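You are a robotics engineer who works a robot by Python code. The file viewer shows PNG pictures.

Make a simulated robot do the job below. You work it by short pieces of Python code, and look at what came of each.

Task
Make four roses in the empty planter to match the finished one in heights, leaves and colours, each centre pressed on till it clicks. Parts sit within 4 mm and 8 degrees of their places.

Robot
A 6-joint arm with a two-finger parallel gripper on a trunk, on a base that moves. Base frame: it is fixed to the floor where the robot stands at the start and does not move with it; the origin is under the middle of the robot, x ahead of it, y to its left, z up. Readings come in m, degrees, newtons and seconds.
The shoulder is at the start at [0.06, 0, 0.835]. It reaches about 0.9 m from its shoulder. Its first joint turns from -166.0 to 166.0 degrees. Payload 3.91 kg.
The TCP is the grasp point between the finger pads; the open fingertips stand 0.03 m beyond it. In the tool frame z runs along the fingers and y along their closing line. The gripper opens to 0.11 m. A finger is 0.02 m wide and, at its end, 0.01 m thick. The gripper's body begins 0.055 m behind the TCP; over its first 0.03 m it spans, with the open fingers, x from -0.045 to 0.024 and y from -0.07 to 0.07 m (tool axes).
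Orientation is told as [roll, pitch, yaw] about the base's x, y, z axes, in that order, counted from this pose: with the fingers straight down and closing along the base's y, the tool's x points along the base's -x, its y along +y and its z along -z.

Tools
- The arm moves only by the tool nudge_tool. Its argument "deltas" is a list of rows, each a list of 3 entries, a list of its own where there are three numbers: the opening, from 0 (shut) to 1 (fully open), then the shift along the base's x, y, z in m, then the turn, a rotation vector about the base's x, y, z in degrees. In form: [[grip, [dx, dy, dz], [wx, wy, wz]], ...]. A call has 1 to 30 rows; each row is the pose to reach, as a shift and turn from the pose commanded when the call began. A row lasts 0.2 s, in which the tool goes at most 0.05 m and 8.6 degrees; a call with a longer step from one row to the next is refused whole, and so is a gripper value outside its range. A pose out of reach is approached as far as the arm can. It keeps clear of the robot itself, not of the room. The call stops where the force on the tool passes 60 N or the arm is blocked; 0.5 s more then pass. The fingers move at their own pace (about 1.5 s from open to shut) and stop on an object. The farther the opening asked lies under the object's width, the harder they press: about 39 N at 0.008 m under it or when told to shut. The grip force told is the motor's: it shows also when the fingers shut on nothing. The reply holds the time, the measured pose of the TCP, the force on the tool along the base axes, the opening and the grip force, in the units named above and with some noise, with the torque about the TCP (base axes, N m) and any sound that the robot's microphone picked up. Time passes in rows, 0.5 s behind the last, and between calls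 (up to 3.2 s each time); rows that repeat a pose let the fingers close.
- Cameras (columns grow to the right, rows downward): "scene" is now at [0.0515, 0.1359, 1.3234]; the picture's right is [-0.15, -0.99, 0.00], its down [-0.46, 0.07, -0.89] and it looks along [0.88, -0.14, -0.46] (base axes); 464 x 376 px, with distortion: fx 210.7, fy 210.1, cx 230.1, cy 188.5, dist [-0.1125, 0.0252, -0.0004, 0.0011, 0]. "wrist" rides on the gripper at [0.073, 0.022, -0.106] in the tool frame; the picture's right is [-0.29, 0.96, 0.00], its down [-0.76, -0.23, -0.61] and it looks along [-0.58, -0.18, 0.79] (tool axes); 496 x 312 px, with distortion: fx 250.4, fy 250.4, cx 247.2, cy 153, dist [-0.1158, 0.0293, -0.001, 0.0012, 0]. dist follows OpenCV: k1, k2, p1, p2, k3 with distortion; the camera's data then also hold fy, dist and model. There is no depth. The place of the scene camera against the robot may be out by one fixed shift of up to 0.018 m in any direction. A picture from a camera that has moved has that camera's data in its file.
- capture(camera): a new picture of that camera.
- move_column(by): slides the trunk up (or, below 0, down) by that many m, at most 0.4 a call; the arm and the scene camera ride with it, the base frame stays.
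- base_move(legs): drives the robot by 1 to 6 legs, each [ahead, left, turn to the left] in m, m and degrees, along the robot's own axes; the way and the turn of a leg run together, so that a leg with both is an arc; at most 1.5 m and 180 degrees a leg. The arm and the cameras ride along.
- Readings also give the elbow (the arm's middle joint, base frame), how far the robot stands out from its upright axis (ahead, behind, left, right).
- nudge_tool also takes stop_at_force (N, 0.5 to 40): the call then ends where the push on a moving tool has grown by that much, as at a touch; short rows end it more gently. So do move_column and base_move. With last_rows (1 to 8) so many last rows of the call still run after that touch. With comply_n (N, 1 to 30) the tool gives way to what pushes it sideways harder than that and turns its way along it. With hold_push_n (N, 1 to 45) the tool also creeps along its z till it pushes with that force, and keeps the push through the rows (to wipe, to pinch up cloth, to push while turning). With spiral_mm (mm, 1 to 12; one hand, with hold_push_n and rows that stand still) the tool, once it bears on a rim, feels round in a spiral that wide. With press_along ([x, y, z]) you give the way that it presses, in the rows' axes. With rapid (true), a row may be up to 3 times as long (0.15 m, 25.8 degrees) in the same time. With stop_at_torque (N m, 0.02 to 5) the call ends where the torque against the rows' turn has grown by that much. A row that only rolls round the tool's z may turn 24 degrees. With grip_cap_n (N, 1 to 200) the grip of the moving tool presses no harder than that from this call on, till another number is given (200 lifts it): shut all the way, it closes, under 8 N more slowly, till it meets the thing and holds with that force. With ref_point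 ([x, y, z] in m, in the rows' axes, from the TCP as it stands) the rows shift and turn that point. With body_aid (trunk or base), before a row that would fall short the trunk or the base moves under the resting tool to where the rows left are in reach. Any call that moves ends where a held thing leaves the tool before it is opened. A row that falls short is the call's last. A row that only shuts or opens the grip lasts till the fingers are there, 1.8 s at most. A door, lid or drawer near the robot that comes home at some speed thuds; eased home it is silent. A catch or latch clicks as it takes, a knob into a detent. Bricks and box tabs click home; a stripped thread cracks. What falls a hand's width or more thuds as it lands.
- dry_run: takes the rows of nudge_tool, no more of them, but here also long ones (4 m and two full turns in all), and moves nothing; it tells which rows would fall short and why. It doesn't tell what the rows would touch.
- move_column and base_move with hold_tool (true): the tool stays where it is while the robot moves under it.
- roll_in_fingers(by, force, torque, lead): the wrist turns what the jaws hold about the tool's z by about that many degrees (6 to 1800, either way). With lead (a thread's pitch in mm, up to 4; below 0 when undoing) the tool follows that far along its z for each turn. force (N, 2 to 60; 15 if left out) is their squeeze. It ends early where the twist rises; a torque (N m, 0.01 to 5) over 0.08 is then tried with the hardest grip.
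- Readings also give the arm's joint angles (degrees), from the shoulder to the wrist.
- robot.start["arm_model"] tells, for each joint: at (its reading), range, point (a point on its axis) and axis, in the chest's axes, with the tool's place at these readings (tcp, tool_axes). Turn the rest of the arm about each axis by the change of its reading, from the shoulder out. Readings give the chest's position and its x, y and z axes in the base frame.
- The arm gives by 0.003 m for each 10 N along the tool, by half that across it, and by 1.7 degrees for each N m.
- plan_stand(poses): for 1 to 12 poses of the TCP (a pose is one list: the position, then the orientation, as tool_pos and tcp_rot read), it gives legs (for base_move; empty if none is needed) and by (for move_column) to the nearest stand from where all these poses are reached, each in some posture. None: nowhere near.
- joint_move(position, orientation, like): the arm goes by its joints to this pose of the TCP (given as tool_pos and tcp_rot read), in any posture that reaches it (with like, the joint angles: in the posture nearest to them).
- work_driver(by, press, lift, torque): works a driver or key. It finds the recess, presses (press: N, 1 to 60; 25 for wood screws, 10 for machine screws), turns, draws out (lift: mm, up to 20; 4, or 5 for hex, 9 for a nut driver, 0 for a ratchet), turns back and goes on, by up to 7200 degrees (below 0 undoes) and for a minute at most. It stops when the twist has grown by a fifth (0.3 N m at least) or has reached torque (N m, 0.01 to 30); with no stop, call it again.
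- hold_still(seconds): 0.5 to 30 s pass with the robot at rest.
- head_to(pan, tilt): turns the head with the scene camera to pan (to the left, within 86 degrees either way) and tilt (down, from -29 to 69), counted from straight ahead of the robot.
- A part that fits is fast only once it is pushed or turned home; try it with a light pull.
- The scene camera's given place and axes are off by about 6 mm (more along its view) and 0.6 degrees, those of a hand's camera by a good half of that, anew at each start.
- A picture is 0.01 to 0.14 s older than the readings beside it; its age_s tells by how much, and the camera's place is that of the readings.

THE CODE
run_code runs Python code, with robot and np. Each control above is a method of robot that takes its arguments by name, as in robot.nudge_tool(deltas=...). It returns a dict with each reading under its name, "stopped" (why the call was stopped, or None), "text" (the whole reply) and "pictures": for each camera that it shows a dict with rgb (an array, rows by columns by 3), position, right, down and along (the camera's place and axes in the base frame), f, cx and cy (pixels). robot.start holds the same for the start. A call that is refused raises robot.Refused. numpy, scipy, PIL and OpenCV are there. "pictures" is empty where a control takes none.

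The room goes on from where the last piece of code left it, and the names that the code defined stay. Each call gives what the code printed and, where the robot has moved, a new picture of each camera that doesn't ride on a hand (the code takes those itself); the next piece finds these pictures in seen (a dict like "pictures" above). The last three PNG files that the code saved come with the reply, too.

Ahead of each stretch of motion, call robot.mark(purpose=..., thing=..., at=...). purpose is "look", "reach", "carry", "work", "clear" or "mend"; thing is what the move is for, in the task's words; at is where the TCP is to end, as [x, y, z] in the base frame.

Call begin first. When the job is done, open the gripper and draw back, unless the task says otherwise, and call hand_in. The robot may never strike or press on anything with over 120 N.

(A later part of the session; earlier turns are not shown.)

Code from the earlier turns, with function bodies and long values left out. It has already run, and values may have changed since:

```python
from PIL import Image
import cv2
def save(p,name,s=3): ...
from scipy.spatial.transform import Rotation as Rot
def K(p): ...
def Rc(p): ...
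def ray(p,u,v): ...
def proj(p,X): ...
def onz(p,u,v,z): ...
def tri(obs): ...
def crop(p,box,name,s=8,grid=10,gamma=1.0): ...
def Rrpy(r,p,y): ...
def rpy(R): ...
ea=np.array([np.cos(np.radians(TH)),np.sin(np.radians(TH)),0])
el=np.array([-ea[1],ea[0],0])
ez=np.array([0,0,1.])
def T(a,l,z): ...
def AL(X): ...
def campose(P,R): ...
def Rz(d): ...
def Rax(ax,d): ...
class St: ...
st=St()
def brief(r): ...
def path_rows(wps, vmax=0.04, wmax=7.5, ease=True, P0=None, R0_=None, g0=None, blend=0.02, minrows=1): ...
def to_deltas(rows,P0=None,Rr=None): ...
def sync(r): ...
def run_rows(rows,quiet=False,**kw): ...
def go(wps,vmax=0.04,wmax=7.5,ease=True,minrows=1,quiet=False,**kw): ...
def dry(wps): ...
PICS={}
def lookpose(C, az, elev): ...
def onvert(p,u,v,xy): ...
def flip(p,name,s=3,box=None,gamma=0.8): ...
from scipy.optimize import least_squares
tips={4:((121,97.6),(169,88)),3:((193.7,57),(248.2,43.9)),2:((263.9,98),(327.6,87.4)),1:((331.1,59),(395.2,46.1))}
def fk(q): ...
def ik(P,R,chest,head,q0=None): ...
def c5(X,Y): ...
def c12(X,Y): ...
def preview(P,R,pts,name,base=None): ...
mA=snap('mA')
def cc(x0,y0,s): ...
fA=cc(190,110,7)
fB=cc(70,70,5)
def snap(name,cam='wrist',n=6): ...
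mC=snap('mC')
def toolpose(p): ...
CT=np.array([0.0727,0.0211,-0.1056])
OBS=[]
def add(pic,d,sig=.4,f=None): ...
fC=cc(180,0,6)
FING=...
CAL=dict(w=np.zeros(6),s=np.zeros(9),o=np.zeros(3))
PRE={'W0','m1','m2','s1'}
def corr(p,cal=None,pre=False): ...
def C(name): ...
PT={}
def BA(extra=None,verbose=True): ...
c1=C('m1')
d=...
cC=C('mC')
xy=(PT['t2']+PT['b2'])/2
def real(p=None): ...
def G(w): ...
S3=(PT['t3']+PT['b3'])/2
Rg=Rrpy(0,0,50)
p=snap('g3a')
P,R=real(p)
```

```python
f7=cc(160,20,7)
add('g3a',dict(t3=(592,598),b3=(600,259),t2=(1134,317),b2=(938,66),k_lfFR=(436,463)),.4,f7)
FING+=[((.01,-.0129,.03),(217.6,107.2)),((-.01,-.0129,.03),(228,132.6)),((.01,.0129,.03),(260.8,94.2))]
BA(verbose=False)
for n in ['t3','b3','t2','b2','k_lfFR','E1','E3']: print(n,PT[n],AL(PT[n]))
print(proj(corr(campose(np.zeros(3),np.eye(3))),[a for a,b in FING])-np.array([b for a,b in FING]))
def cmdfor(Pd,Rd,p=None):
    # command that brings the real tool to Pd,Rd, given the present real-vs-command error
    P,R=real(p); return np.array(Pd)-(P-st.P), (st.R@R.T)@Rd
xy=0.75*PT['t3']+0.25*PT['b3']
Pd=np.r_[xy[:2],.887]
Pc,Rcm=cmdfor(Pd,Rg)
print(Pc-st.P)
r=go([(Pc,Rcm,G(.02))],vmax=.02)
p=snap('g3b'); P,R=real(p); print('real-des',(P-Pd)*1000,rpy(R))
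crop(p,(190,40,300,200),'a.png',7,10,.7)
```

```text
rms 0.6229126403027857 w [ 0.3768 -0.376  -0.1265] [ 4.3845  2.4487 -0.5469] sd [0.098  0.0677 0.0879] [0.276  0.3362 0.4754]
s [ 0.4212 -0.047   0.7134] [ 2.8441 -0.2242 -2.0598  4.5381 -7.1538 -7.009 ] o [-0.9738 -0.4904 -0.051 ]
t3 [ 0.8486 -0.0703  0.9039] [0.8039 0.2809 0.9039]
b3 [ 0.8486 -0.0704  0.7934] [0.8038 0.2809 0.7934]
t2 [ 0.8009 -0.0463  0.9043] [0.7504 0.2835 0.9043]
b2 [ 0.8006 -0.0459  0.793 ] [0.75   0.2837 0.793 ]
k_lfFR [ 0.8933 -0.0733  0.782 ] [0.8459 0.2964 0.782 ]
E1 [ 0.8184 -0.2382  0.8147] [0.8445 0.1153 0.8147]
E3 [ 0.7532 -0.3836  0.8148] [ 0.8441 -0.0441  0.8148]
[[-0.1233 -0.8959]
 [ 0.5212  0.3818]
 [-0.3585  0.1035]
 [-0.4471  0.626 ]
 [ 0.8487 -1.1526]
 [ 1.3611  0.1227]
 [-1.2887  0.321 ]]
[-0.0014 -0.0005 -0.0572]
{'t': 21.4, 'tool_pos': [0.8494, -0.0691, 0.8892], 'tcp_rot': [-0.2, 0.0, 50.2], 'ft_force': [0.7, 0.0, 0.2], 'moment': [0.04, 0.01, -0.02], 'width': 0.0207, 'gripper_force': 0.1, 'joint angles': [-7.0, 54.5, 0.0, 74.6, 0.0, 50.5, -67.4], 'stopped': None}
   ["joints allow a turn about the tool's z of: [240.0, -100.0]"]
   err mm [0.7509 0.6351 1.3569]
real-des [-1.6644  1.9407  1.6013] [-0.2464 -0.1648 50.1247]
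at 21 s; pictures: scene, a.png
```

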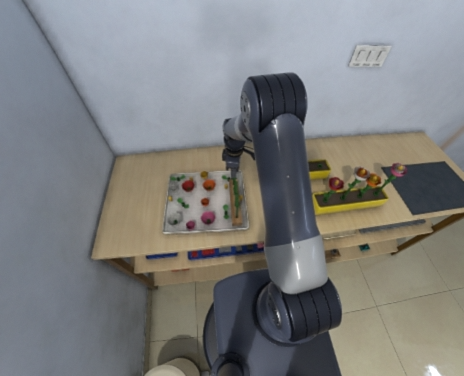

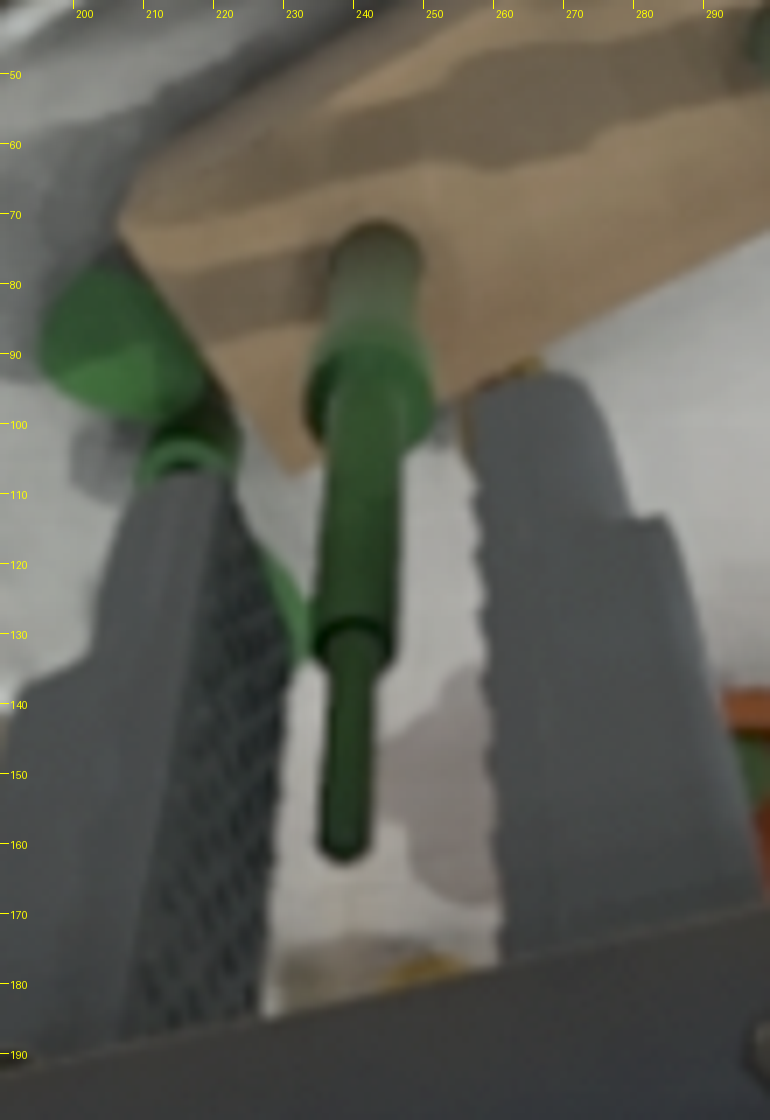

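```python
print('obs (238.8,159.2),(243.4,77)')
print(proj(C('g3b'),[PT['t3'],PT['b3']]))
print(proj(corr(campose(np.array(st.last['tool_pos']),Rrpy(*st.last['tcp_rot']))),[PT['t3'],PT['b3']]))
print(proj(corr(campose(st.P,st.R)),[PT['t3'],PT['b3']]))
for i in range(3):
    q=robot.capture(camera='wrist')['pictures']['wrist']; print(q['position'],q['along'],q['age_s'])
print(st.last['text'])
```

```text
obs (238.8,159.2),(243.4,77)
[[236.3633 161.0338]
 [242.5591  77.1695]]
[[240.4252 157.4353]
 [244.8975  75.3167]]
[[240.4684 160.8146]
 [245.5071  77.2016]]
[ 0.7836 -0.1106  0.9939] [ 0.5132  0.3318 -0.7916] 0.042
[ 0.7836 -0.1106  0.9939] [ 0.5132  0.3318 -0.7916] 0.042
[ 0.7836 -0.1106  0.9939] [ 0.5132  0.3318 -0.7916] 0.042
t: 21.4
tool_pos: [0.8494, -0.0691, 0.8892]
tcp_rot: [-0.2, 0.0, 50.2]
ft_force: [0.7, 0.0, 0.2]
moment: [0.04, 0.01, -0.02]
width: 0.0207
gripper_force: 0.1
joint angles: [-7.0, 54.5, 0.0, 74.6, 0.0, 50.5, -67.4]
elbow: [0.6142, 0.0022, 1.3295]
joints allow a turn about the tool's z of: [240.0, -100.0]
trunk travel left (down, up): [-0.535, 0.055]
robot x, y, heading: [0.2952, 0.1129, -24.3]
stands out: [0.639, 0.296, 0.296, 0.296]
chest position: [0.2961, 0.1103, 1.0959]
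chest axes: [[0.9122, -0.4097, -0.0011], [0.4097, 0.9122, -0.0006], [0.0012, 0.0001, 1.0]]
head pan, tilt: [-6.0, 54.9]
at 21 s; pictures: none, as the robot has not moved
```

```python
def fused(p):
    P,R=toolpose(p)
    if 'read' in p:
        P=(P+np.array(p['read'][0]))/2
    return P,R
for k,tp in dict(W0=[0.3919,-0.0711,1.0664],m2=[0.4129,-0.4132,1.26],m3=[0.5016,-0.4363,1.2596],mA=[0.5743,-0.2868,1.101],mB=[0.7327,-0.2823,0.9714],m1=[0.414,-0.4113,1.0009]).items():
    PICS[k]['read']=(tp,None,.1098)
DP={}
def Cn(name,cal=None,dp=None):
    p=PICS[name]
    if p['f']>230:
        P,R=fused(p); q=dict(p); q['position']=P+R@CT+(DP.get(name,np.zeros(3)) if dp is None else dp)
        return corr(q,cal,name in PRE)
    q=dict(p); q['position']=np.array(p['position'])+(DP.get(name,np.zeros(3)) if dp is None else dp)
    return corr(q,cal,name in PRE)
C=Cn
def TP(name):
    P,R=fused(PICS[name]); return P+DP.get(name,np.zeros(3)),R
CAL['f']=np.zeros(3)
TOBS=[] # tool-frame line observations: (u,v,z,sigma): y must be 0
def BA(verbose=False,extra=None):
    names=sorted({o[1] for o in OBS if len({q[0] for q in OBS if q[1]==o[1]})>1})
    obs=[o for o in OBS if o[1] in names]
    X0=[PT[n] if n in PT else tri([(C(o[0]),o[2],o[3]) for o in obs if o[1]==n])[0] for n in names]
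    pics=sorted({o[0] for o in obs}); npi=len(pics)
    grp={k:[o for o in obs if o[0]==k] for k in pics}
    def unpack(x): return dict(w=x[:6],s=x[6:15],o=x[15:18],f=x[18:21]),dict(zip(pics,x[21:21+3*npi].reshape(-1,3))),dict(zip(names,x[21+3*npi:].reshape(-1,3)))
    def fing(cal): return np.array([[a[0]+np.sign(a[0])*cal['f'][0],a[1]+np.sign(a[1])*cal['f'][1],a[2]+cal['f'][2]] for a,b in FING])
    def f(x):
        cal,dp,P=unpack(x); res=[]
        for k in pics:
            q=Cn(k,cal,dp[k]); oo=grp[k]
            uv=np.atleast_2d(proj(q,[P[o[1]] for o in oo])); res+=list(((uv-np.array([o[2:4] for o in oo]))/np.array([[o[4]] for o in oo])).ravel())
            res+=list(dp[k]/.0006)
        q=corr(campose(np.zeros(3),np.eye(3)),cal)
        res+=list(((proj(q,fing(cal))-np.array([b for a,b in FING]))/.5).ravel())
        for u,v,z,sg in TOBS: res.append(onz(q,u,v,z)[1]/sg)
        res+=list(cal['f']/.0006)
        res+=list(cal['w'][:3]/np.radians(.35))+list(cal['w'][3:]/.003)+list(cal['s'][:3]/np.radians(.5))+list(cal['s'][3:6]/.005)+list(cal['s'][6:]/.008)+list(cal['o']/[.001,.001,.002])
        for g in 'ME':
            for i in (1,2,3): res+=[(np.linalg.norm(P[f'{g}{i}']-P[f'{g}{i+1}'])-.08)/.0005]
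        zs=[P[f'{g}{i}'][2] for g in 'ME' for i in (1,2,3,4)]; res+=list((np.array(zs)-np.mean(zs))/.0003)
        if extra: res+=list(extra(cal,P))
        return np.array(res)
    s=least_squares(f,np.r_[CAL['w'],CAL['s'],CAL['o'],CAL['f'],np.ravel([DP.get(k,np.zeros(3)) for k in pics]),np.ravel(X0)],x_scale=.001,loss='soft_l1',f_scale=2,max_nfev=25)
    cal,dp,P=unpack(s.x); CAL.update(cal); PT.update(P); DP.update(dp)
    sd=np.sqrt(np.diag(np.linalg.inv(s.jac.T@s.jac)))
    print('rms',np.sqrt(np.mean(s.fun**2)).round(3),'w',np.degrees(cal['w'][:3]),cal['w'][3:]*1000,'sd',np.degrees(sd[:3]),sd[3:6]*1000,'fing',cal['f']*1000)
    if verbose:
        for n in names: print(n,AL(P[n]),[(o[0],(proj(C(o[0]),P[n])-o[2:4]).round(1).tolist()) for o in obs if o[1]==n])
        print((proj(corr(campose(np.zeros(3),np.eye(3))),fing(cal))-np.array([b for a,b in FING])).round(1).tolist())
        print({k:(v*1000).round(1).tolist() for k,v in dp.items()})
def TC(): return corr(campose(np.zeros(3),np.eye(3)))
def intool(u,v,z): return onz(TC(),u,v,z)
add('g3b',dict(t3=(238.8,159.2),b3=(243.4,77)),.4)
BA(True)
P,R=TP('g3b'); print(R.T@(PT['t3']-P),R.T@(PT['b3']-P))
```

```text
rms 0.406 w [ 0.3369 -0.2565  0.0403] [ 3.9865  2.6762 -2.3376] sd [0.1614 0.1076 0.0957] [0.3404 0.5846 0.7659] fing [-0.1992  0.8655 -0.0077]
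E1 [0.8444 0.116  0.8158] [('m1', [0.2, 0.0]), ('mA', [0.0, -0.2]), ('mB', [-0.0, 0.1]), ('s1', [-0.0, 0.1]), ('s2', [-0.1, -0.0]), ('s3', [-0.2, 0.2])]
E2 [0.8441 0.0362 0.8158] [('mA', [0.0, 0.0]), ('mB', [-0.0, -0.0]), ('s1', [0.3, 0.3]), ('s2', [-0.1, -0.1]), ('s3', [0.0, -0.1])]
E3 [ 0.8437 -0.0436  0.8158] [('mA', [-0.1, 0.0]), ('mB', [0.0, -0.0]), ('s1', [0.2, 0.2]), ('s2', [-0.1, 0.1]), ('s3', [0.0, -0.1])]
E4 [ 0.8432 -0.1236  0.8158] [('mA', [-0.0, -0.1]), ('mB', [0.0, -0.0]), ('s2', [-0.1, -0.0]), ('s3', [0.0, -0.5])]
M1 [ 0.6614 -0.0775  0.8158] [('m1', [-0.1, 0.1]), ('s1', [0.3, -0.2]), ('s2', [-0.0, 0.2]), ('s3', [-0.2, 0.3])]
M2 [ 0.6611 -0.1576  0.8158] [('m1', [0.1, -0.1]), ('W0', [0.3, 0.1]), ('mA', [-0.2, 0.1]), ('s1', [0.1, -0.1]), ('s2', [-0.0, -0.2]), ('s3', [0.2, 0.2])]
M3 [ 0.662  -0.2376  0.8158] [('m1', [0.1, -0.1]), ('W0', [-0.0, 0.4]), ('mA', [-0.1, -0.2]), ('s1', [0.0, -0.1]), ('s2', [-0.2, 0.3]), ('s3', [0.1, -0.1])]
M4 [ 0.6632 -0.3175  0.8158] [('m1', [-0.2, 0.0]), ('W0', [0.0, -0.2]), ('s1', [-0.2, 0.0]), ('s2', [-0.0, -0.2])]
b0 [0.6403 0.2898 0.7921] [('mC', [0.0, 0.1]), ('s1', [0.4, 0.4]), ('s3', [0.1, 0.1])]
b1 [0.6949 0.2879 0.7906] [('mC', [0.0, 0.1]), ('s1', [0.2, 0.2])]
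b2 [0.7497 0.2846 0.7919] [('mC', [-0.1, 0.1]), ('s1', [0.0, 0.2]), ('g3a', [0.0, -0.0])]
b3 [0.8044 0.2819 0.7918] [('mC', [-0.2, 0.1]), ('s1', [-0.0, -0.1]), ('g3a', [-0.1, 0.1]), ('g3b', [0.2, -0.1])]
k_lfFR [0.8471 0.2979 0.7794] [('mC', [0.0, -0.0]), ('g3a', [-0.0, 0.0])]
t2 [0.7502 0.2847 0.9036] [('mC', [-0.1, -0.1]), ('s1', [0.2, -0.3]), ('g3a', [0.1, 0.0])]
t3 [0.805  0.2824 0.9023] [('mC', [0.1, -0.2]), ('s1', [0.1, 0.1]), ('s3', [-0.3, -0.6]), ('g3a', [0.1, -0.1]), ('g3b', [-0.1, 0.1])]
[[-0.2, -0.2], [0.1, 0.2], [0.1, 0.3], [-0.1, -0.2], [-0.0, -0.4], [0.3, -0.0], [0.1, 0.4]]
{'W0': [0.3, 0.1, 0.1], 'g3a': [-0.2, 0.3, 0.0], 'g3b': [-0.0, 0.0, 0.2], 'm1': [-0.1, 0.1, -0.0], 'mA': [-0.8, -0.2, -0.2], 'mB': [0.3, -0.1, 0.1], 'mC': [0.2, -0.1, -0.2], 's1': [-0.2, -0.4, -0.1], 's2': [0.3, 0.2, -0.1], 's3': [0.1, 0.0, 0.1]}
[-0.0008 -0.0021 -0.0132] [ 0.0001 -0.0013  0.0972]
at 21 s; pictures: none, as the robot has not moved
```

```python
Pn=st.P+R@np.array([-0.0005,-0.0017,0])
r=run_rows([(Pn,st.R,G(.015)),(Pn,st.R,G(.012)),(Pn,st.R,0.)],grip_cap_n=25)
p=snap('g3c'); crop(p,(190,40,300,200),'a.png',7,10,.7)
```

```text
{'t': 22.5, 'tool_pos': [0.8508, -0.0701, 0.889], 'tcp_rot': [-0.1, 0.1, 50.1], 'ft_force': [0.2, 0.3, 0.0], 'moment': [0.03, -0.06, -0.05], 'width': 0.0068, 'gripper_force': 29.6, 'joint angles': [-6.9, 54.9, 0.0, 73.9, -0.1, 51.1, -67.4], 'stopped': None}
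   ['mean force: [-0.12, 0.12, 0.1]', "joints allow a turn about the tool's z of: [240.0, -100.0]"]
   err mm [0.5258 0.3413 1.1481]
at 23 s; pictures: scene, a.png
```

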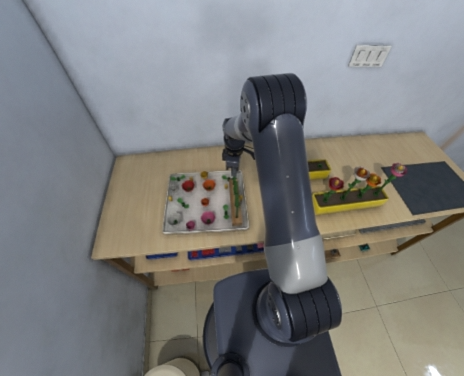

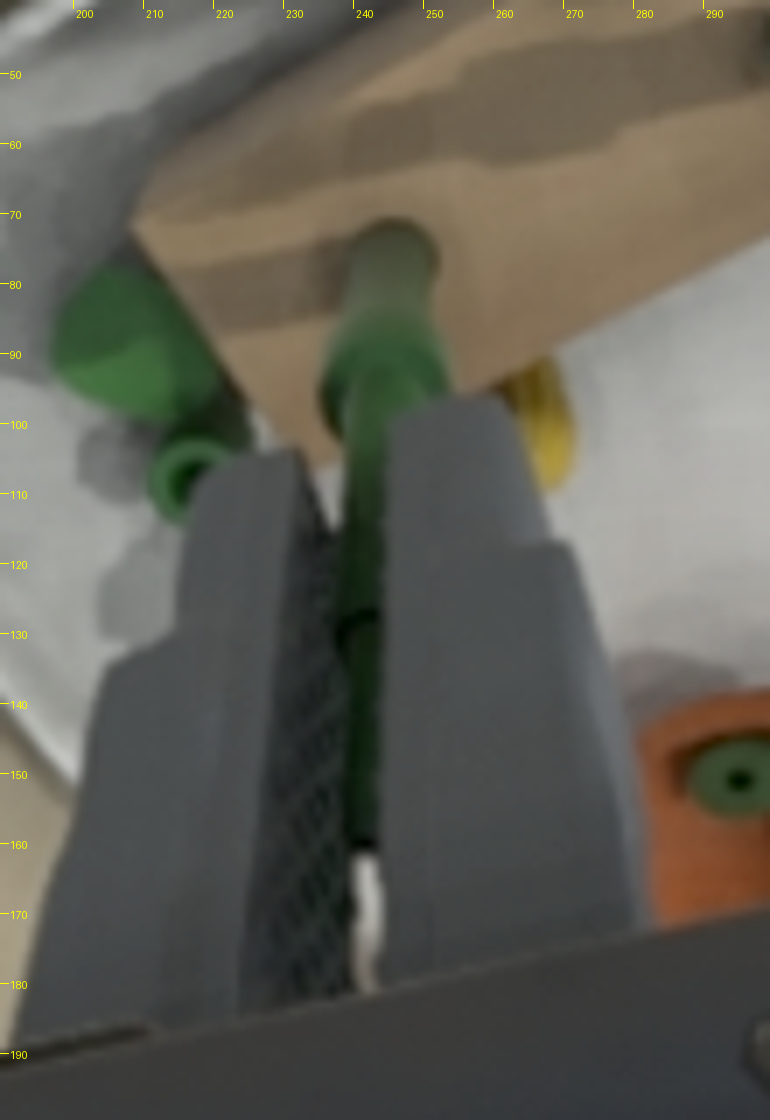

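```python
print(intool(245.6,76.6,.097))
robot.mark(purpose='carry',thing='short stem to third socket',at=list(np.r_[PT['E3'][:2],.907]))
r=go([(st.P+[0,0,.042],None,None)],vmax=.01,stop_at_force=8)
p=snap('g3d'); crop(p,(190,20,300,140),'a.png',8,10,.7)
s=snap('s5','scene'); crop(s,(205,140,265,200),'b.png',12,10,.7)
```

```text
[-0.0001  0.0005  0.097 ]
{'t': 24.8, 'tool_pos': [0.8511, -0.0701, 0.9317], 'tcp_rot': [-0.1, 0.1, 50.1], 'ft_force': [0.6, -0.3, -0.3], 'moment': [0.0, -0.01, -0.02], 'width': 0.0068, 'gripper_force': 29.6, 'joint angles': [-7.0, 50.5, 0.0, 73.6, -0.1, 55.7, -67.3], 'stopped': None}
   ["joints allow a turn about the tool's z of: [240.0, -100.0]"]
   err mm [0.8258 0.3413 1.8481]
at 25 s; pictures: scene, a.png, b.png
```

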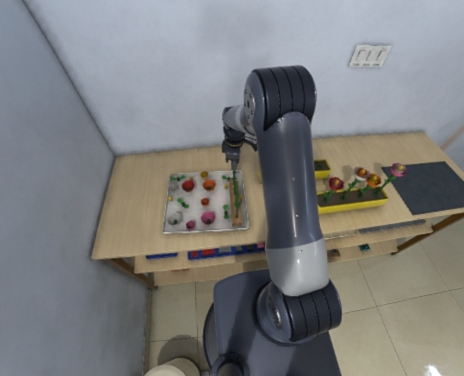

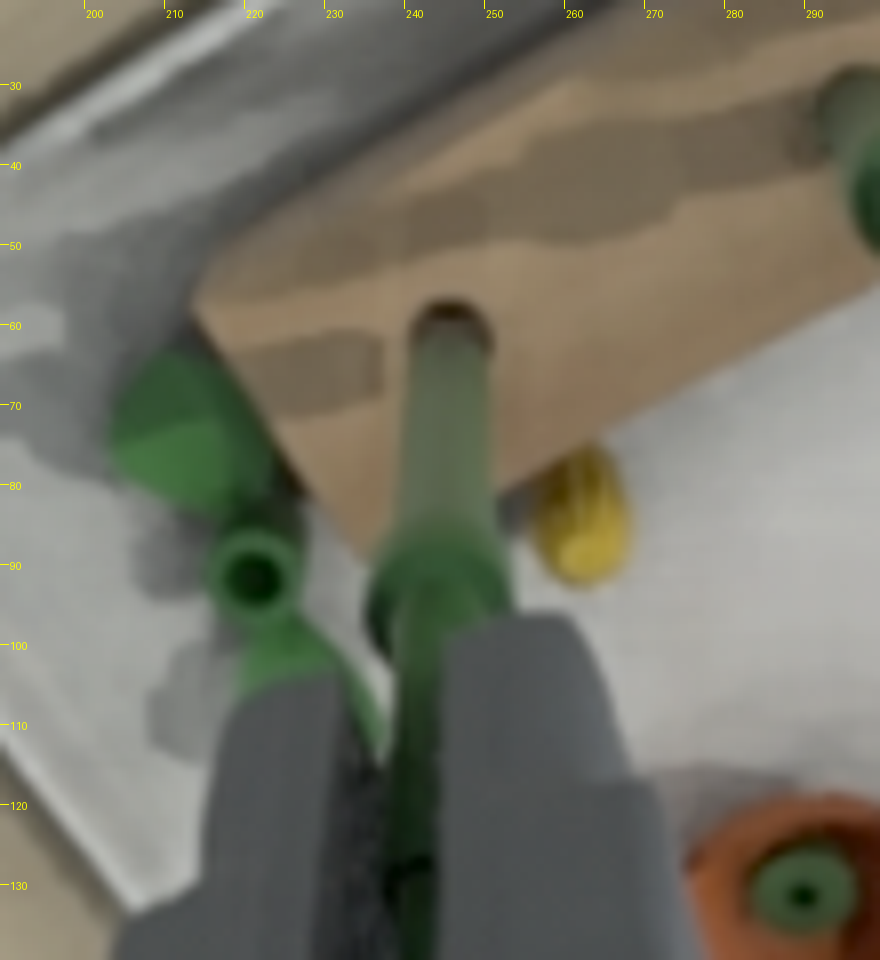

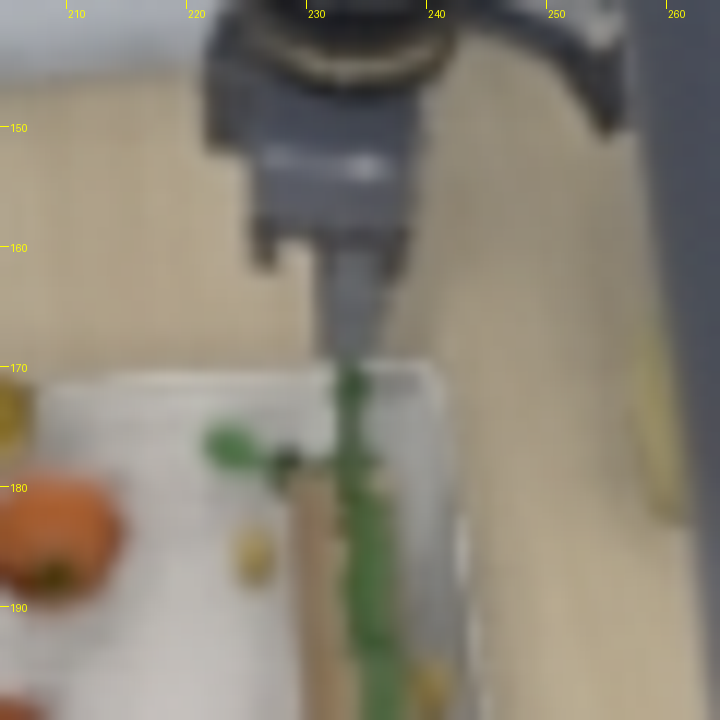

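```python
print(onvert(TC(),245.5,59.6,(0.0043,0.0012)))
Rw=Rrpy(0,0,-10)
r=go([(st.P+T(0.01,-.03,.045),Rrpy(0,0,45),None),(np.r_[PT['E3'][:2],.985]+T(0,.04,0),Rrpy(0,0,-5),None),(np.r_[PT['E3'][:2],.956],Rw,None)],vmax=.035)
p=snap('p3a'); crop(p,(150,20,400,140),'a.png',6,10,.7); crop(p,(220,40,270,110),'b.png',14,5,.7)
print(proj(C('p3a'),[PT['E1'],PT['E2'],PT['E3'],PT['E4']])); print(rpy(real(p)[1]))
```

```text
(array([0.0042, 0.0013, 0.1312]), np.float64(0.00015247955461187155))
{'t': 27.8, 'tool_pos': [0.7541, -0.3857, 0.9568], 'tcp_rot': [0.3, 0.1, -9.7], 'ft_force': [0.0, 0.3, -0.2], 'moment': [0.04, 0.02, -0.01], 'width': 0.0068, 'gripper_force': 29.8, 'joint angles': [25.2, 62.0, 0.0, 45.3, 0.2, 72.8, -39.7], 'stopped': None}
   ["joints allow a turn about the tool's z of: [210.0, -130.0]"]
   err mm [ 1.0803 -2.7206  0.8   ]
[[403.4731  57.0412]
 [326.7573  57.7839]
 [246.4712  60.2583]
 [167.3683  64.6526]]
[ 0.2979  0.038  -9.6982]
at 28 s; pictures: scene, a.png, b.png
```

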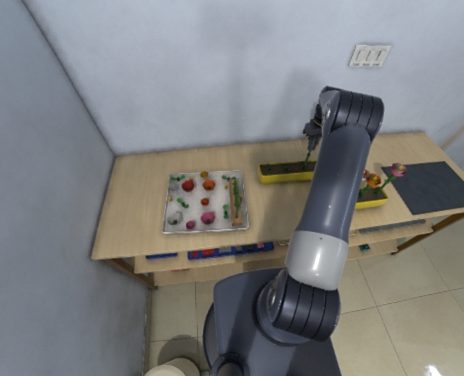

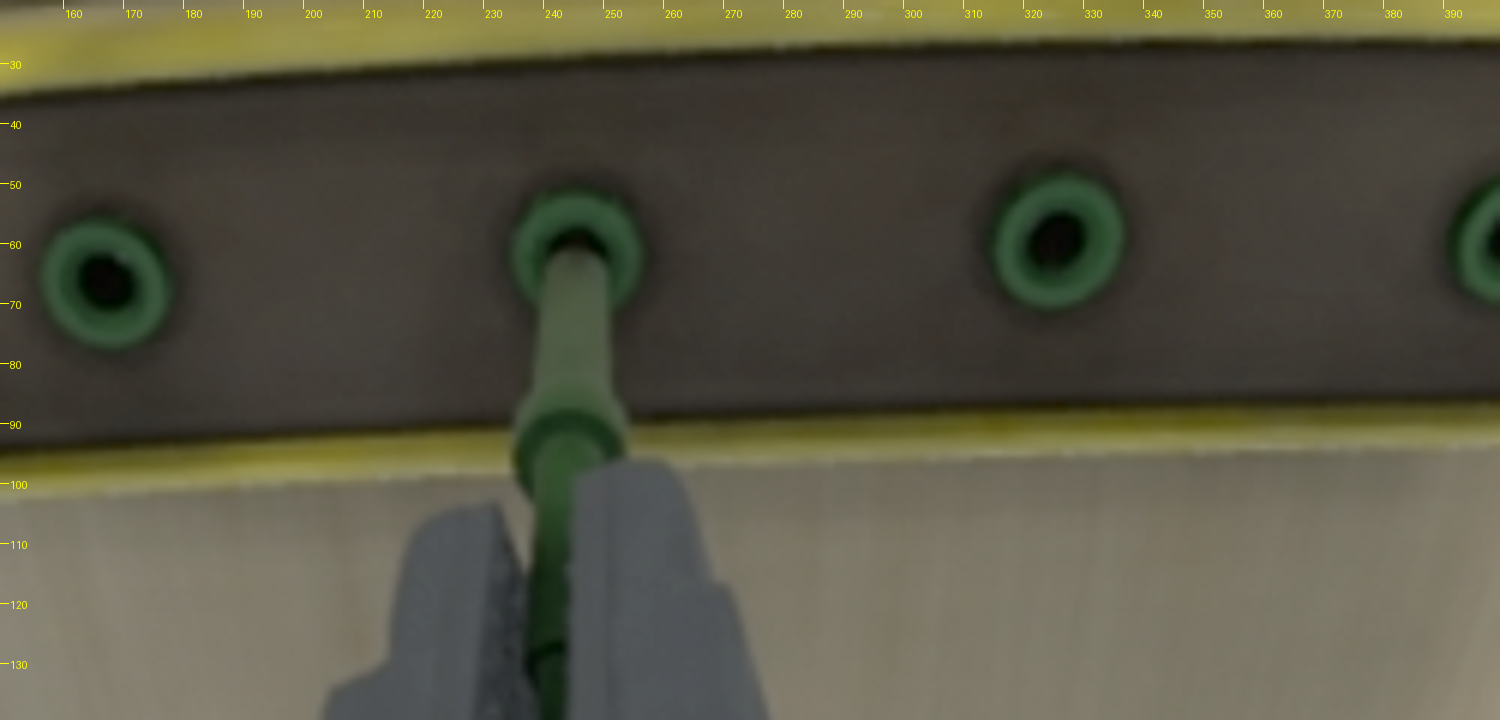

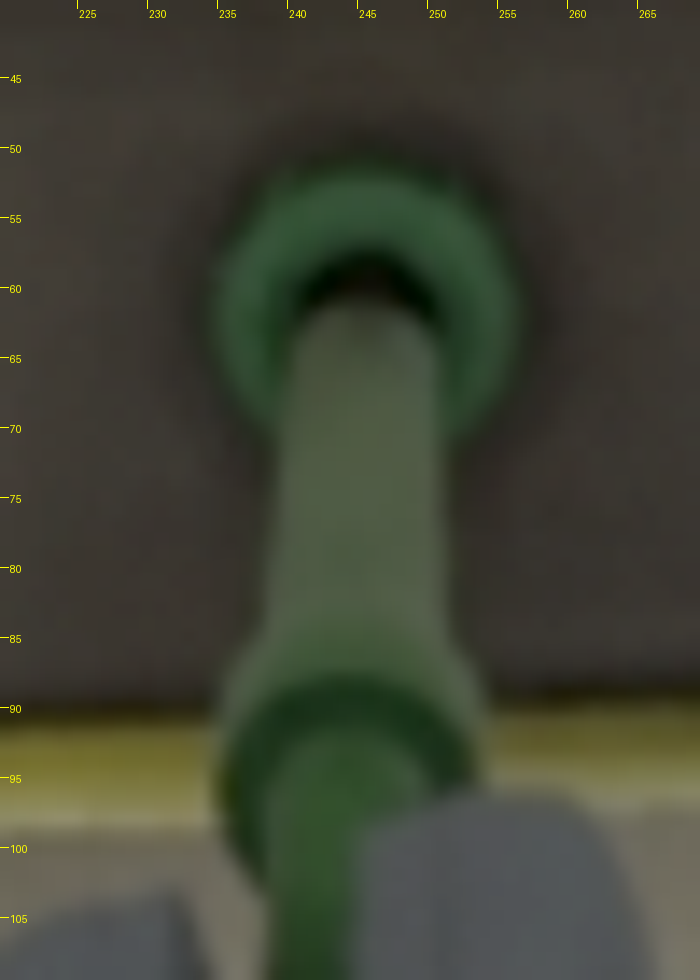

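```python
f6=cc(150,20,6)
add('p3a',dict(E4=f6(106,284),E3=(245.6,62.0),E2=f6(1058,241)),.3)
BA()
P,R=TP('p3a'); print(P,R.T@(PT['E3']-P),AL(PT['E3']))
for z in (.122,.125,.128): print(intool(245.4,65.3,z))
print(intool(244.4,96.3,.888-.831))
```

```text
rms 0.435 w [ 0.2448 -0.2615  0.0215] [ 4.0133  2.3919 -2.3125] sd [0.147  0.1032 0.0945] [0.329  0.5465 0.7612] fing [-0.1937  0.8584  0.0297]
[ 0.7527 -0.3841  0.9569] [-0.0011 -0.0002  0.1413] [ 0.8448 -0.044   0.8156]
[0.0016 0.0005 0.122 ]
[0.0007 0.0002 0.125 ]
[-0.0002 -0.0001  0.128 ]
[0.    0.    0.057]
at 28 s; pictures: none, as the robot has not moved
```

```python
Pn=st.P+R@np.array([-0.0012,-0.0002,0.006])
r=go([(Pn,None,None),(np.r_[Pn[:2],.901],None,None)],vmax=.005,ease=False,stop_at_force=6)
p=snap('p3b'); crop(p,(150,20,400,140),'a.png',6,10,.7)
```

```text
{'t': 30.9, 'tool_pos': [0.7535, -0.3847, 0.9075], 'tcp_rot': [0.3, 0.1, -9.8], 'ft_force': [0.5, -0.6, 1.1], 'moment': [-0.02, -0.06, 0.0], 'width': 0.0068, 'gripper_force': 29.7, 'joint angles': [25.2, 66.2, 0.0, 46.3, 0.2, 67.7, -39.7], 'stopped': "stopped in row 12: the force on the tool changed by as much as was asked; the commanded pose now lies on the row's line, as far along as the tool got"}
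   ["joints allow a turn about the tool's z of: [210.0, -130.0]", "stopped in row 12: the force on the tool changed by as much as was asked; the commanded pose now lies on the row's line, as far along as the tool got"]
   err mm [0. 0. 0.]
at 31 s; pictures: scene, a.png
```

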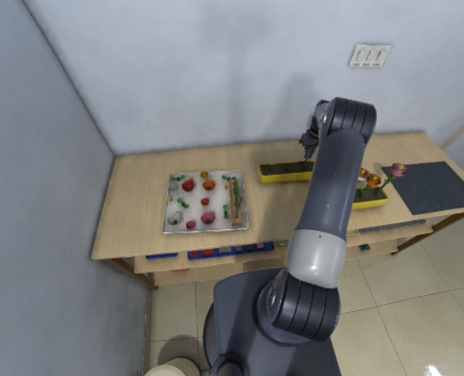

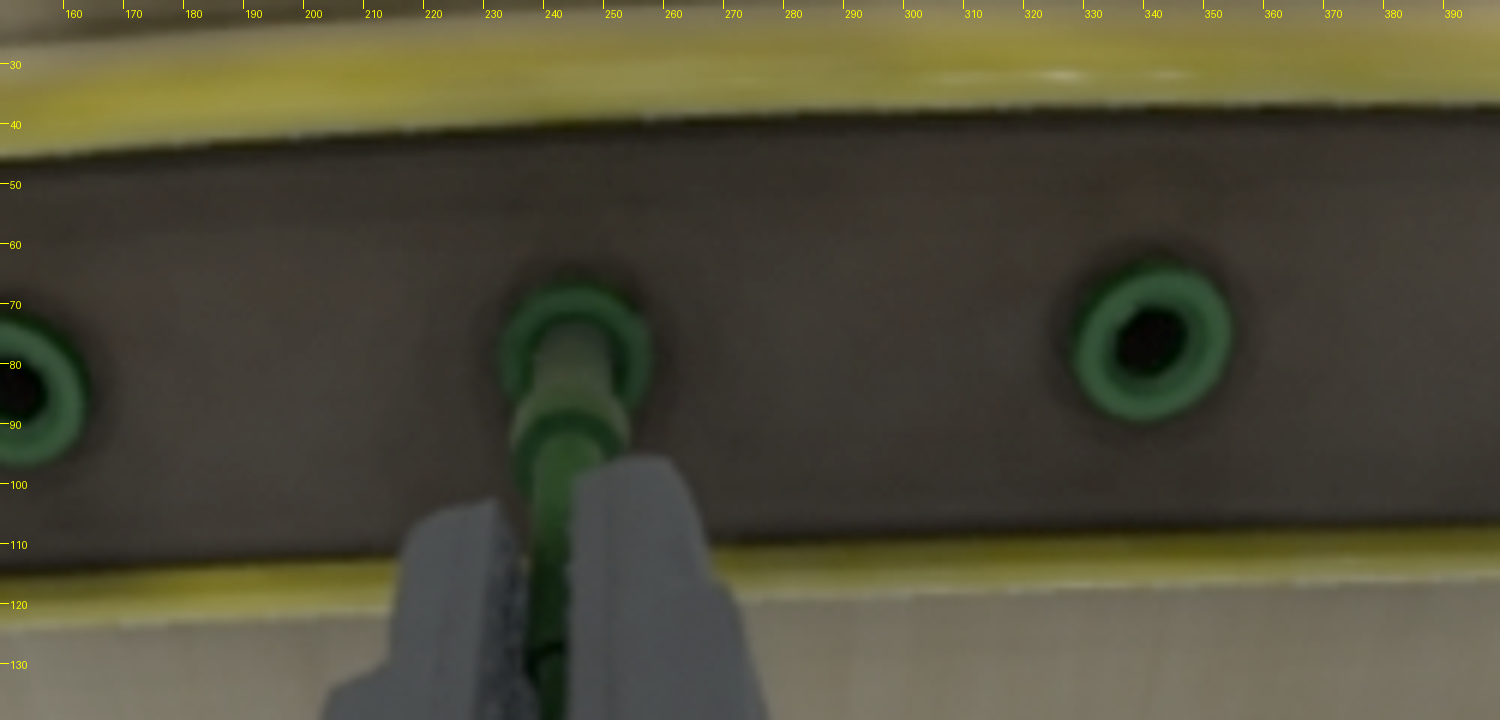

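```python
c=C('g3a')
for uv in [(214.5,52.5),(234.5,83)]: print('holder end',AL(onz(c,*uv,.792)))
cC=C('mC')
for uv in [fC(82,455),fC(172,580),fC(1120,65),fC(1120,243)]: print('holder',AL(onz(cC,*uv,.792)))
def ortho(name,a0,a1,l0,l1,z,res=.00025,gamma=.8,ticks=.02):
    from PIL import ImageDraw
    c=C(name); A,L=np.meshgrid(np.arange(a1,a0,-res),np.arange(l1,l0,-res),indexing='ij')
    X=A[...,None]*ea+L[...,None]*el+z*ez
    Xc=(X.reshape(-1,3)-c['position'])@Rc(c); x=Xc[:,0]/Xc[:,2];y=Xc[:,1]/Xc[:,2];r2=x*x+y*y;k1,k2,p1,p2,_=c['dist'];g=1+k1*r2+k2*r2*r2
    u=c['f']*(x*g+2*p1*x*y+p2*(r2+2*x*x))+c['cx'];v=c['fy']*(y*g+p1*(r2+2*y*y)+2*p2*x*y)+c['cy']
    a=cv2.remap((255*(c['rgb']/255.)**gamma).astype(np.uint8),u.reshape(A.shape).astype(np.float32),v.reshape(A.shape).astype(np.float32),cv2.INTER_CUBIC)
    im=Image.fromarray(a); d=ImageDraw.Draw(im)
    for t in np.arange(np.ceil(a0/ticks)*ticks,a1,ticks): Y=(a1-t)/res; d.line([(0,Y),(8,Y)],fill=(255,255,0)); d.text((10,Y-4),'%.3f'%t,fill=(255,255,0))
    for t in np.arange(np.ceil(l0/ticks)*ticks,l1,ticks): Y=(l1-t)/res; d.line([(Y,0),(Y,8)],fill=(255,255,0)); d.text((Y+2,8),'%.3f'%t,fill=(255,255,0))
    return im
ortho('g3a',.76,.92,.23,.45,.7794,.0002).save('a.png')
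ortho('mC',.58,.92,.23,.62,.7794,.0003).save('b.png')
add('s3',dict(k_lf3=c5(529,408),k_lf2=c5(317,371),k_lfFL=c5(291,242),k_lfFR=c5(541,241)),.7)
add('g3d',dict(k_lfFR=cc(190,20,8)(255,578)),.3)
BA()
for n in ['k_lf3','k_lf2','k_lfFL','k_lfFR']: print(n,AL(PT[n]),AL(onz(C('mC'),*[o[2:4] for o in OBS if o[0]=='mC' and o[1]==n][0],.7794)))
```

```text
holder end [0.8284 0.2612 0.792 ]
holder end [0.8299 0.2996 0.792 ]
holder [0.8275 0.2603 0.792 ]
holder [0.8296 0.3004 0.792 ]
holder [0.6148 0.2719 0.792 ]
holder [0.6168 0.3113 0.792 ]
rms 0.429 w [ 0.2437 -0.267   0.0184] [ 4.0296  2.3877 -2.3024] sd [0.1461 0.1022 0.0943] [0.3267 0.5452 0.7598] fing [-0.1944  0.8562  0.029 ]
k_lf3 [0.6746 0.3296 0.78  ] [0.6745 0.3301 0.7794]
k_lf2 [0.7355 0.5045 0.7781] [0.7355 0.5028 0.7794]
k_lfFL [0.8759 0.5295 0.7772] [0.8745 0.5258 0.7794]
k_lfFR [0.8477 0.2985 0.7789] [0.8475 0.2982 0.7794]
at 31 s; pictures: a.png, b.png
```

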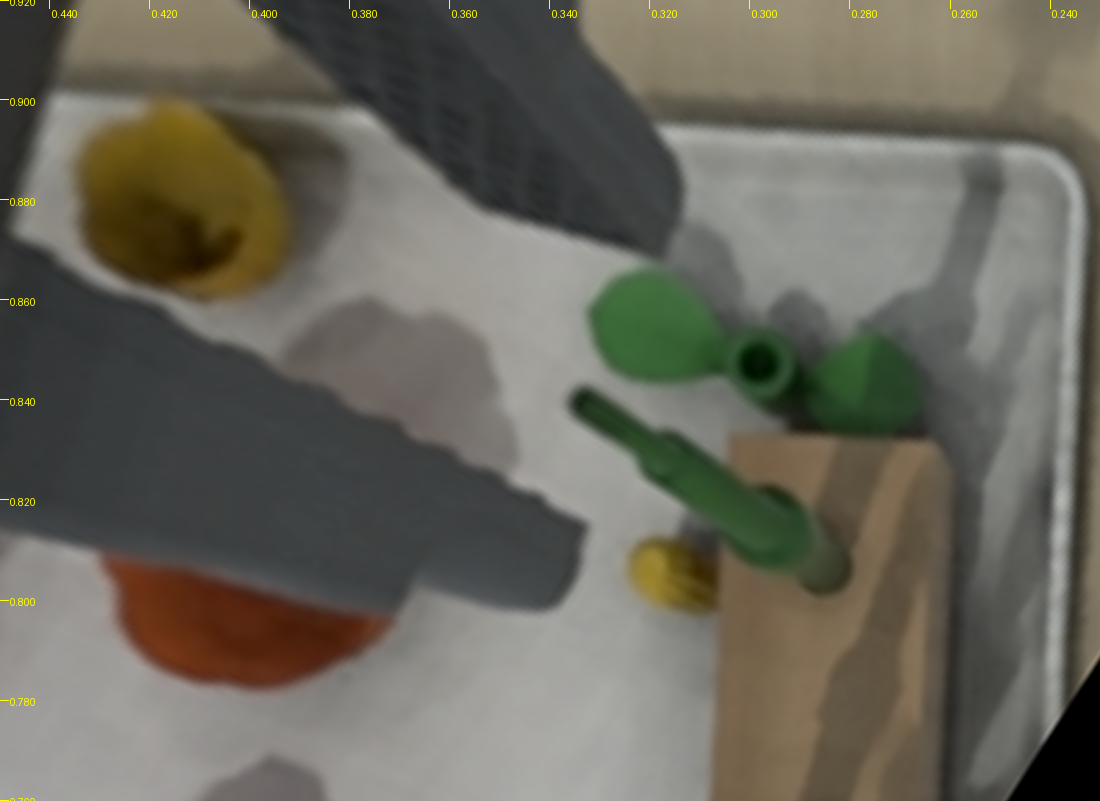

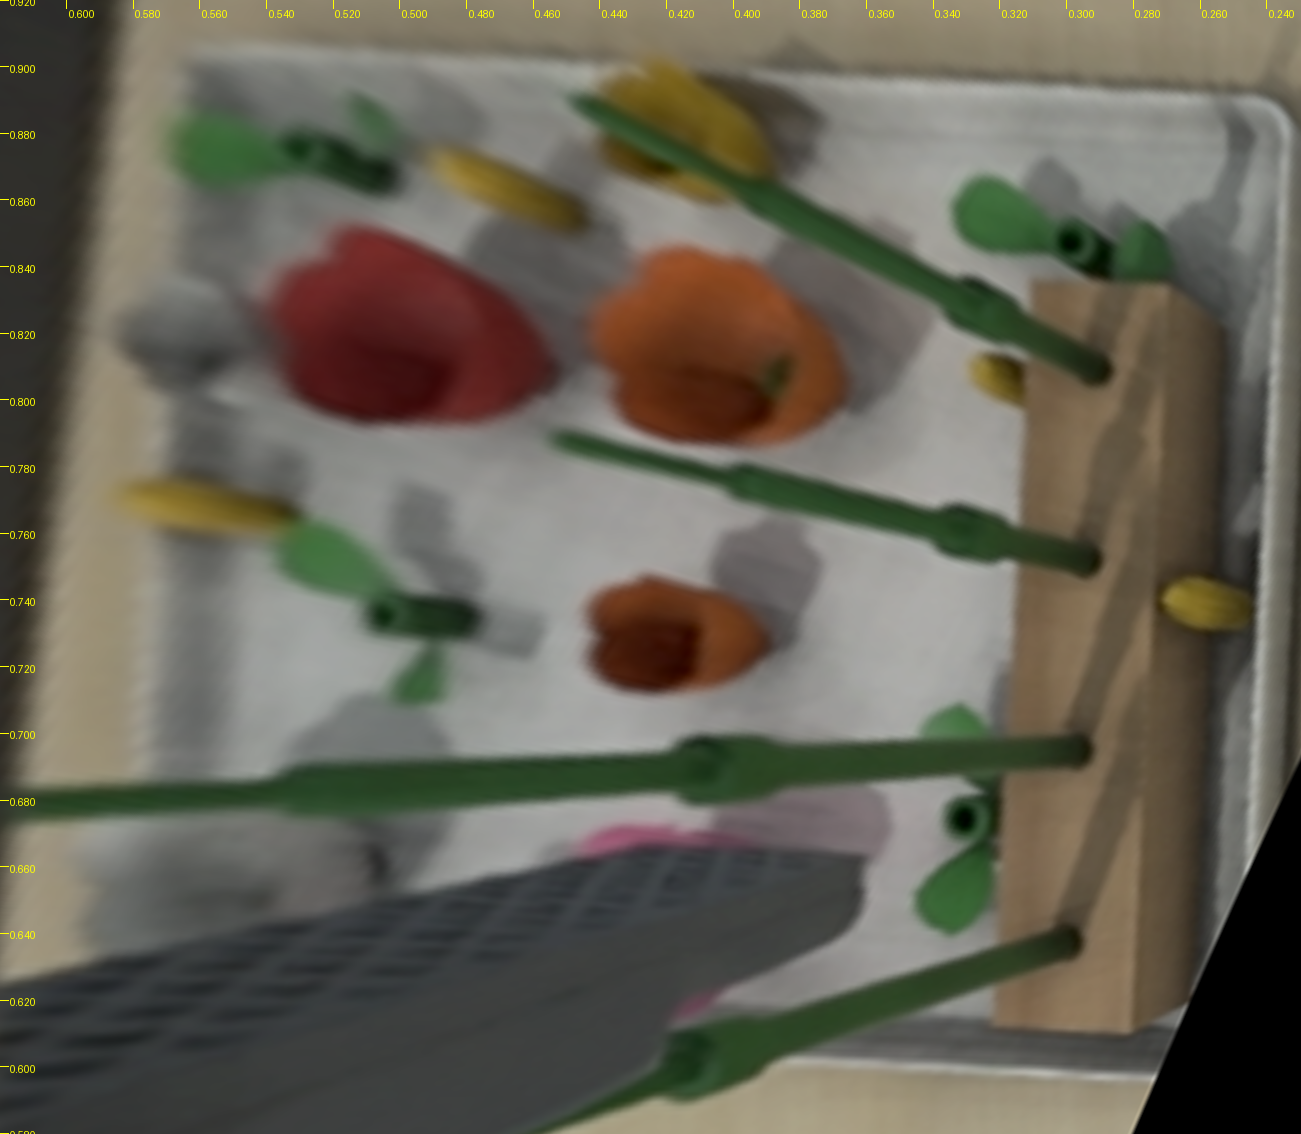

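```python
def onx(p,u,v,x):
    o,d=ray(p,u,v); return o+d*(x-o[0])/d[0]
for uv in [(260.8,94.2),(275,92),(279.5,99),(283,112),(291,112),(305,166)]: print(uv,(onx(TC(),*uv,.0098)-[0,.0129,0])*1000)
def run_rows(rows,quiet=False,**kw):
    while rows:
        part,rows=rows[:30],rows[30:]
        P0=st.P.copy()
        r=robot.nudge_tool(deltas=to_deltas(part),**kw); st.last=r
        if r['stopped']:
            m=np.array(r['tool_pos']); pts=[P0]+[q[0] for q in part]; best=None
            for i in range(len(part)):
                d=pts[i+1]-pts[i]; t=np.clip((m-pts[i])@d/max(d@d,1e-12),0,1); X=pts[i]+t*d; e=np.linalg.norm(X-m)
                if best is None or e<best[0]: best=(e,X,part[i][1],part[i][2])
            st.P,st.R,st.g=best[1:]
            if best[0]>.004: sync(r)
            break
        st.P,st.R,st.g=part[-1]
    if not quiet: brief(r)
    return r
def brief(r):
    print({k:r[k] for k in ['t','tool_pos','tcp_rot','ft_force','moment','width','gripper_force'] if k in r})
    extra=[l for l in r['text'].split('\n') if l.split(':')[0] not in ['t','tool_pos','tcp_rot','ft_force','moment','width','gripper_force','joint angles','elbow','trunk travel left (down, up)','robot x, y, heading','stands out','chest position','chest axes','head pan, tilt',"joints allow a turn about the tool's z of"]]
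    if extra: print('  ',extra)
robot.mark(purpose='clear',thing='short stem',at=list(st.P+[0,0,.06]))
rows=[(st.P,st.R,G(.028))]+path_rows([(st.P+[0,0,.06],None,None)],vmax=.025,g0=G(.028))
r=run_rows(rows)
p=snap('r3a'); crop(p,(140,20,360,140),'a.png',7,10,.6)
print(proj(C('r3a'),[PT['E2'],PT['E3'],PT['E4'],np.r_[PT['E3'][:2],.922]]))
```

```text
(260.8, 94.2) [ 9.8     0.8533 30.5979]
(275, 92) [ 9.8     9.3449 28.2145]
(279.5, 99) [ 9.8    10.9513 17.6807]
(283, 112) [ 9.8    11.1751  2.4349]
(291, 112) [ 9.8    14.9534  0.4001]
(305, 166) [  9.8     14.4826 -40.3361]
{'t': 32.8, 'tool_pos': [0.7539, -0.3829, 0.9655], 'tcp_rot': [0.3, 0.1, -9.8], 'ft_force': [0.7, 0.3, -0.8], 'moment': [0.0, -0.04, 0.01], 'width': 0.028, 'gripper_force': 0.0}
[[321.9063  57.3169]
 [244.0174  59.7604]
 [167.549   64.3442]
 [242.4079 106.0734]]
at 33 s; pictures: scene, a.png
```

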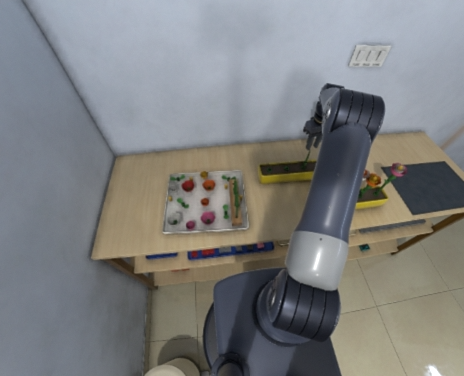

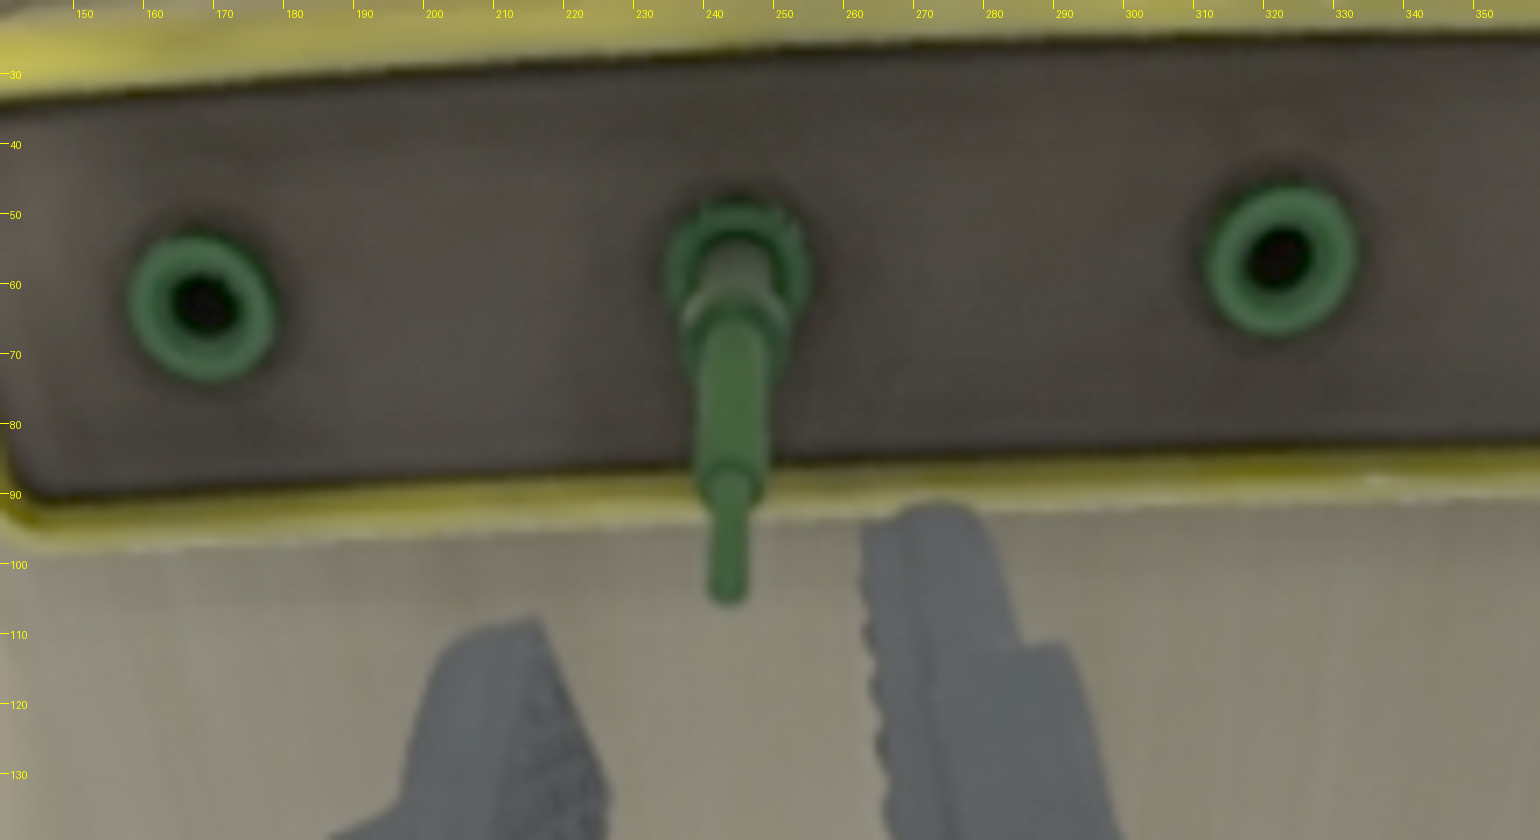

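```python
from scipy.ndimage import map_coordinates
from scipy.optimize import minimize
def green(a): a=a.astype(float); return a[...,1]-.5*(a[...,0]+a[...,2])
def ringfit(name,X0,r0=.0045,r1=.0135,feat=green,mask=None,c=None):
    c=c or C(name); F=cv2.GaussianBlur(feat(PICS[name]['rgb']),(0,0),.5)
    th=np.linspace(0,2*np.pi,48,endpoint=False)
    if mask is not None: th=th[mask(th)]
    rr=np.linspace(r0,r1,16)
    off=np.stack([np.outer(rr,np.cos(th)),np.outer(rr,np.sin(th)),np.zeros((len(rr),len(th)))],-1).reshape(-1,3)
    def cost(d):
        uv=proj(c,np.array(X0)+[d[0]*.001,d[1]*.001,0]+off); v=map_coordinates(F,[uv[:,1],uv[:,0]],order=1,mode='nearest').reshape(len(rr),-1)
        v=v-v.mean(0); v=v/np.sqrt((v**2).mean(0)+1e-6)
        return v.var(1).mean()
    best=min([(cost((x,y)),(x,y)) for x in np.arange(-3,3.1,.75) for y in np.arange(-3,3.1,.75)])[1]
    s=minimize(cost,best,method='Nelder-Mead',options=dict(xatol=.01,fatol=1e-5,initial_simplex=np.array(best)+np.array([[0,0],[.5,0],[0,.5]])))
    X=np.array(X0)+[s.x[0]*.001,s.x[1]*.001,0]; return proj(c,X),s.x,s.fun
for k,ee in [('mA','1234'),('mB','1234'),('p3a','24'),('p3b','2'),('r3a','24')]:
    for e in ee:
        uv,d,fn=ringfit(k,PT['E'+e],r0=.0075); print(k,e,uv,d,round(fn,3),[o[2:4] for o in OBS if o[0]==k and o[1]=='E'+e])
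L2=onz(C('mC'),*fC(754,853),.779)
Rl=Rrpy(0,0,18)
robot.mark(purpose='reach',thing='leaf pair',at=list(np.r_[L2[:2],.797]))
r=go([(T(.825,.29,.975),Rrpy(0,0,5),None),(T(.77,.45,.93),Rrpy(0,0,15),None),(np.r_[L2[:2],.85],Rl,G(.028))])
p=snap('l1a'); crop(p,(0,0,496,312),'a.png',3,20,.8); crop(p,(190,20,300,130),'b.png',10,5,.8)
print(proj(C('l1a'),L2))
```

```text
mA 1 [337.3326 134.9067] [-0.5235  0.4328] 0.004 [(337.2142857142857, 135.35714285714286)]
mA 2 [295.4917 139.4785] [-0.3176  0.458 ] 0.004 [(295.3571428571429, 139.64285714285714)]
mA 3 [253.8372 143.7601] [-0.5637  0.5547] 0.004 [(253.92857142857144, 144.07142857142856)]
mA 4 [213.3386 148.1324] [-0.5985  0.7733] 0.003 [(213.21428571428572, 148.5)]
mB 1 [309.4227 108.5244] [-0.0614  0.2083] 0.004 [(309.3, 108.5)]
mB 2 [241.7521 108.2258] [-0.0428  0.1586] 0.002 [(241.7, 108.3)]
mB 3 [174.2095 108.4933] [ 0.0204 -0.0484] 0.004 [(174.3, 108.5)]
mB 4 [110.3186 109.1383] [-0.272   0.3952] 0.008 [(110.1, 109.3)]
p3a 2 [325.8248  59.9939] [ 0.3374 -0.1542] 0.003 [(325.83333333333337, 59.666666666666664)]
p3a 4 [167.066   66.9894] [ 0.2882 -0.2031] 0.003 [(167.16666666666666, 66.83333333333334)]
p3b 2 [341.699   77.0957] [1.2334 0.7044] 0.004 []
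r3a 2 [322.5098  56.8446] [-0.1961  0.7162] 0.003 []
r3a 4 [168.4497  63.6344] [-0.1568  1.2934] 0.004 []
{'t': 36.6, 'tool_pos': [0.8765, 0.164, 0.8496], 'tcp_rot': [-0.1, 0.0, 17.7], 'ft_force': [0.3, -0.8, -1.1], 'moment': [0.0, 0.01, 0.0], 'width': 0.028, 'gripper_force': 0.2}
[239.3594  89.6432]
at 37 s; pictures: scene, a.png, b.png
```

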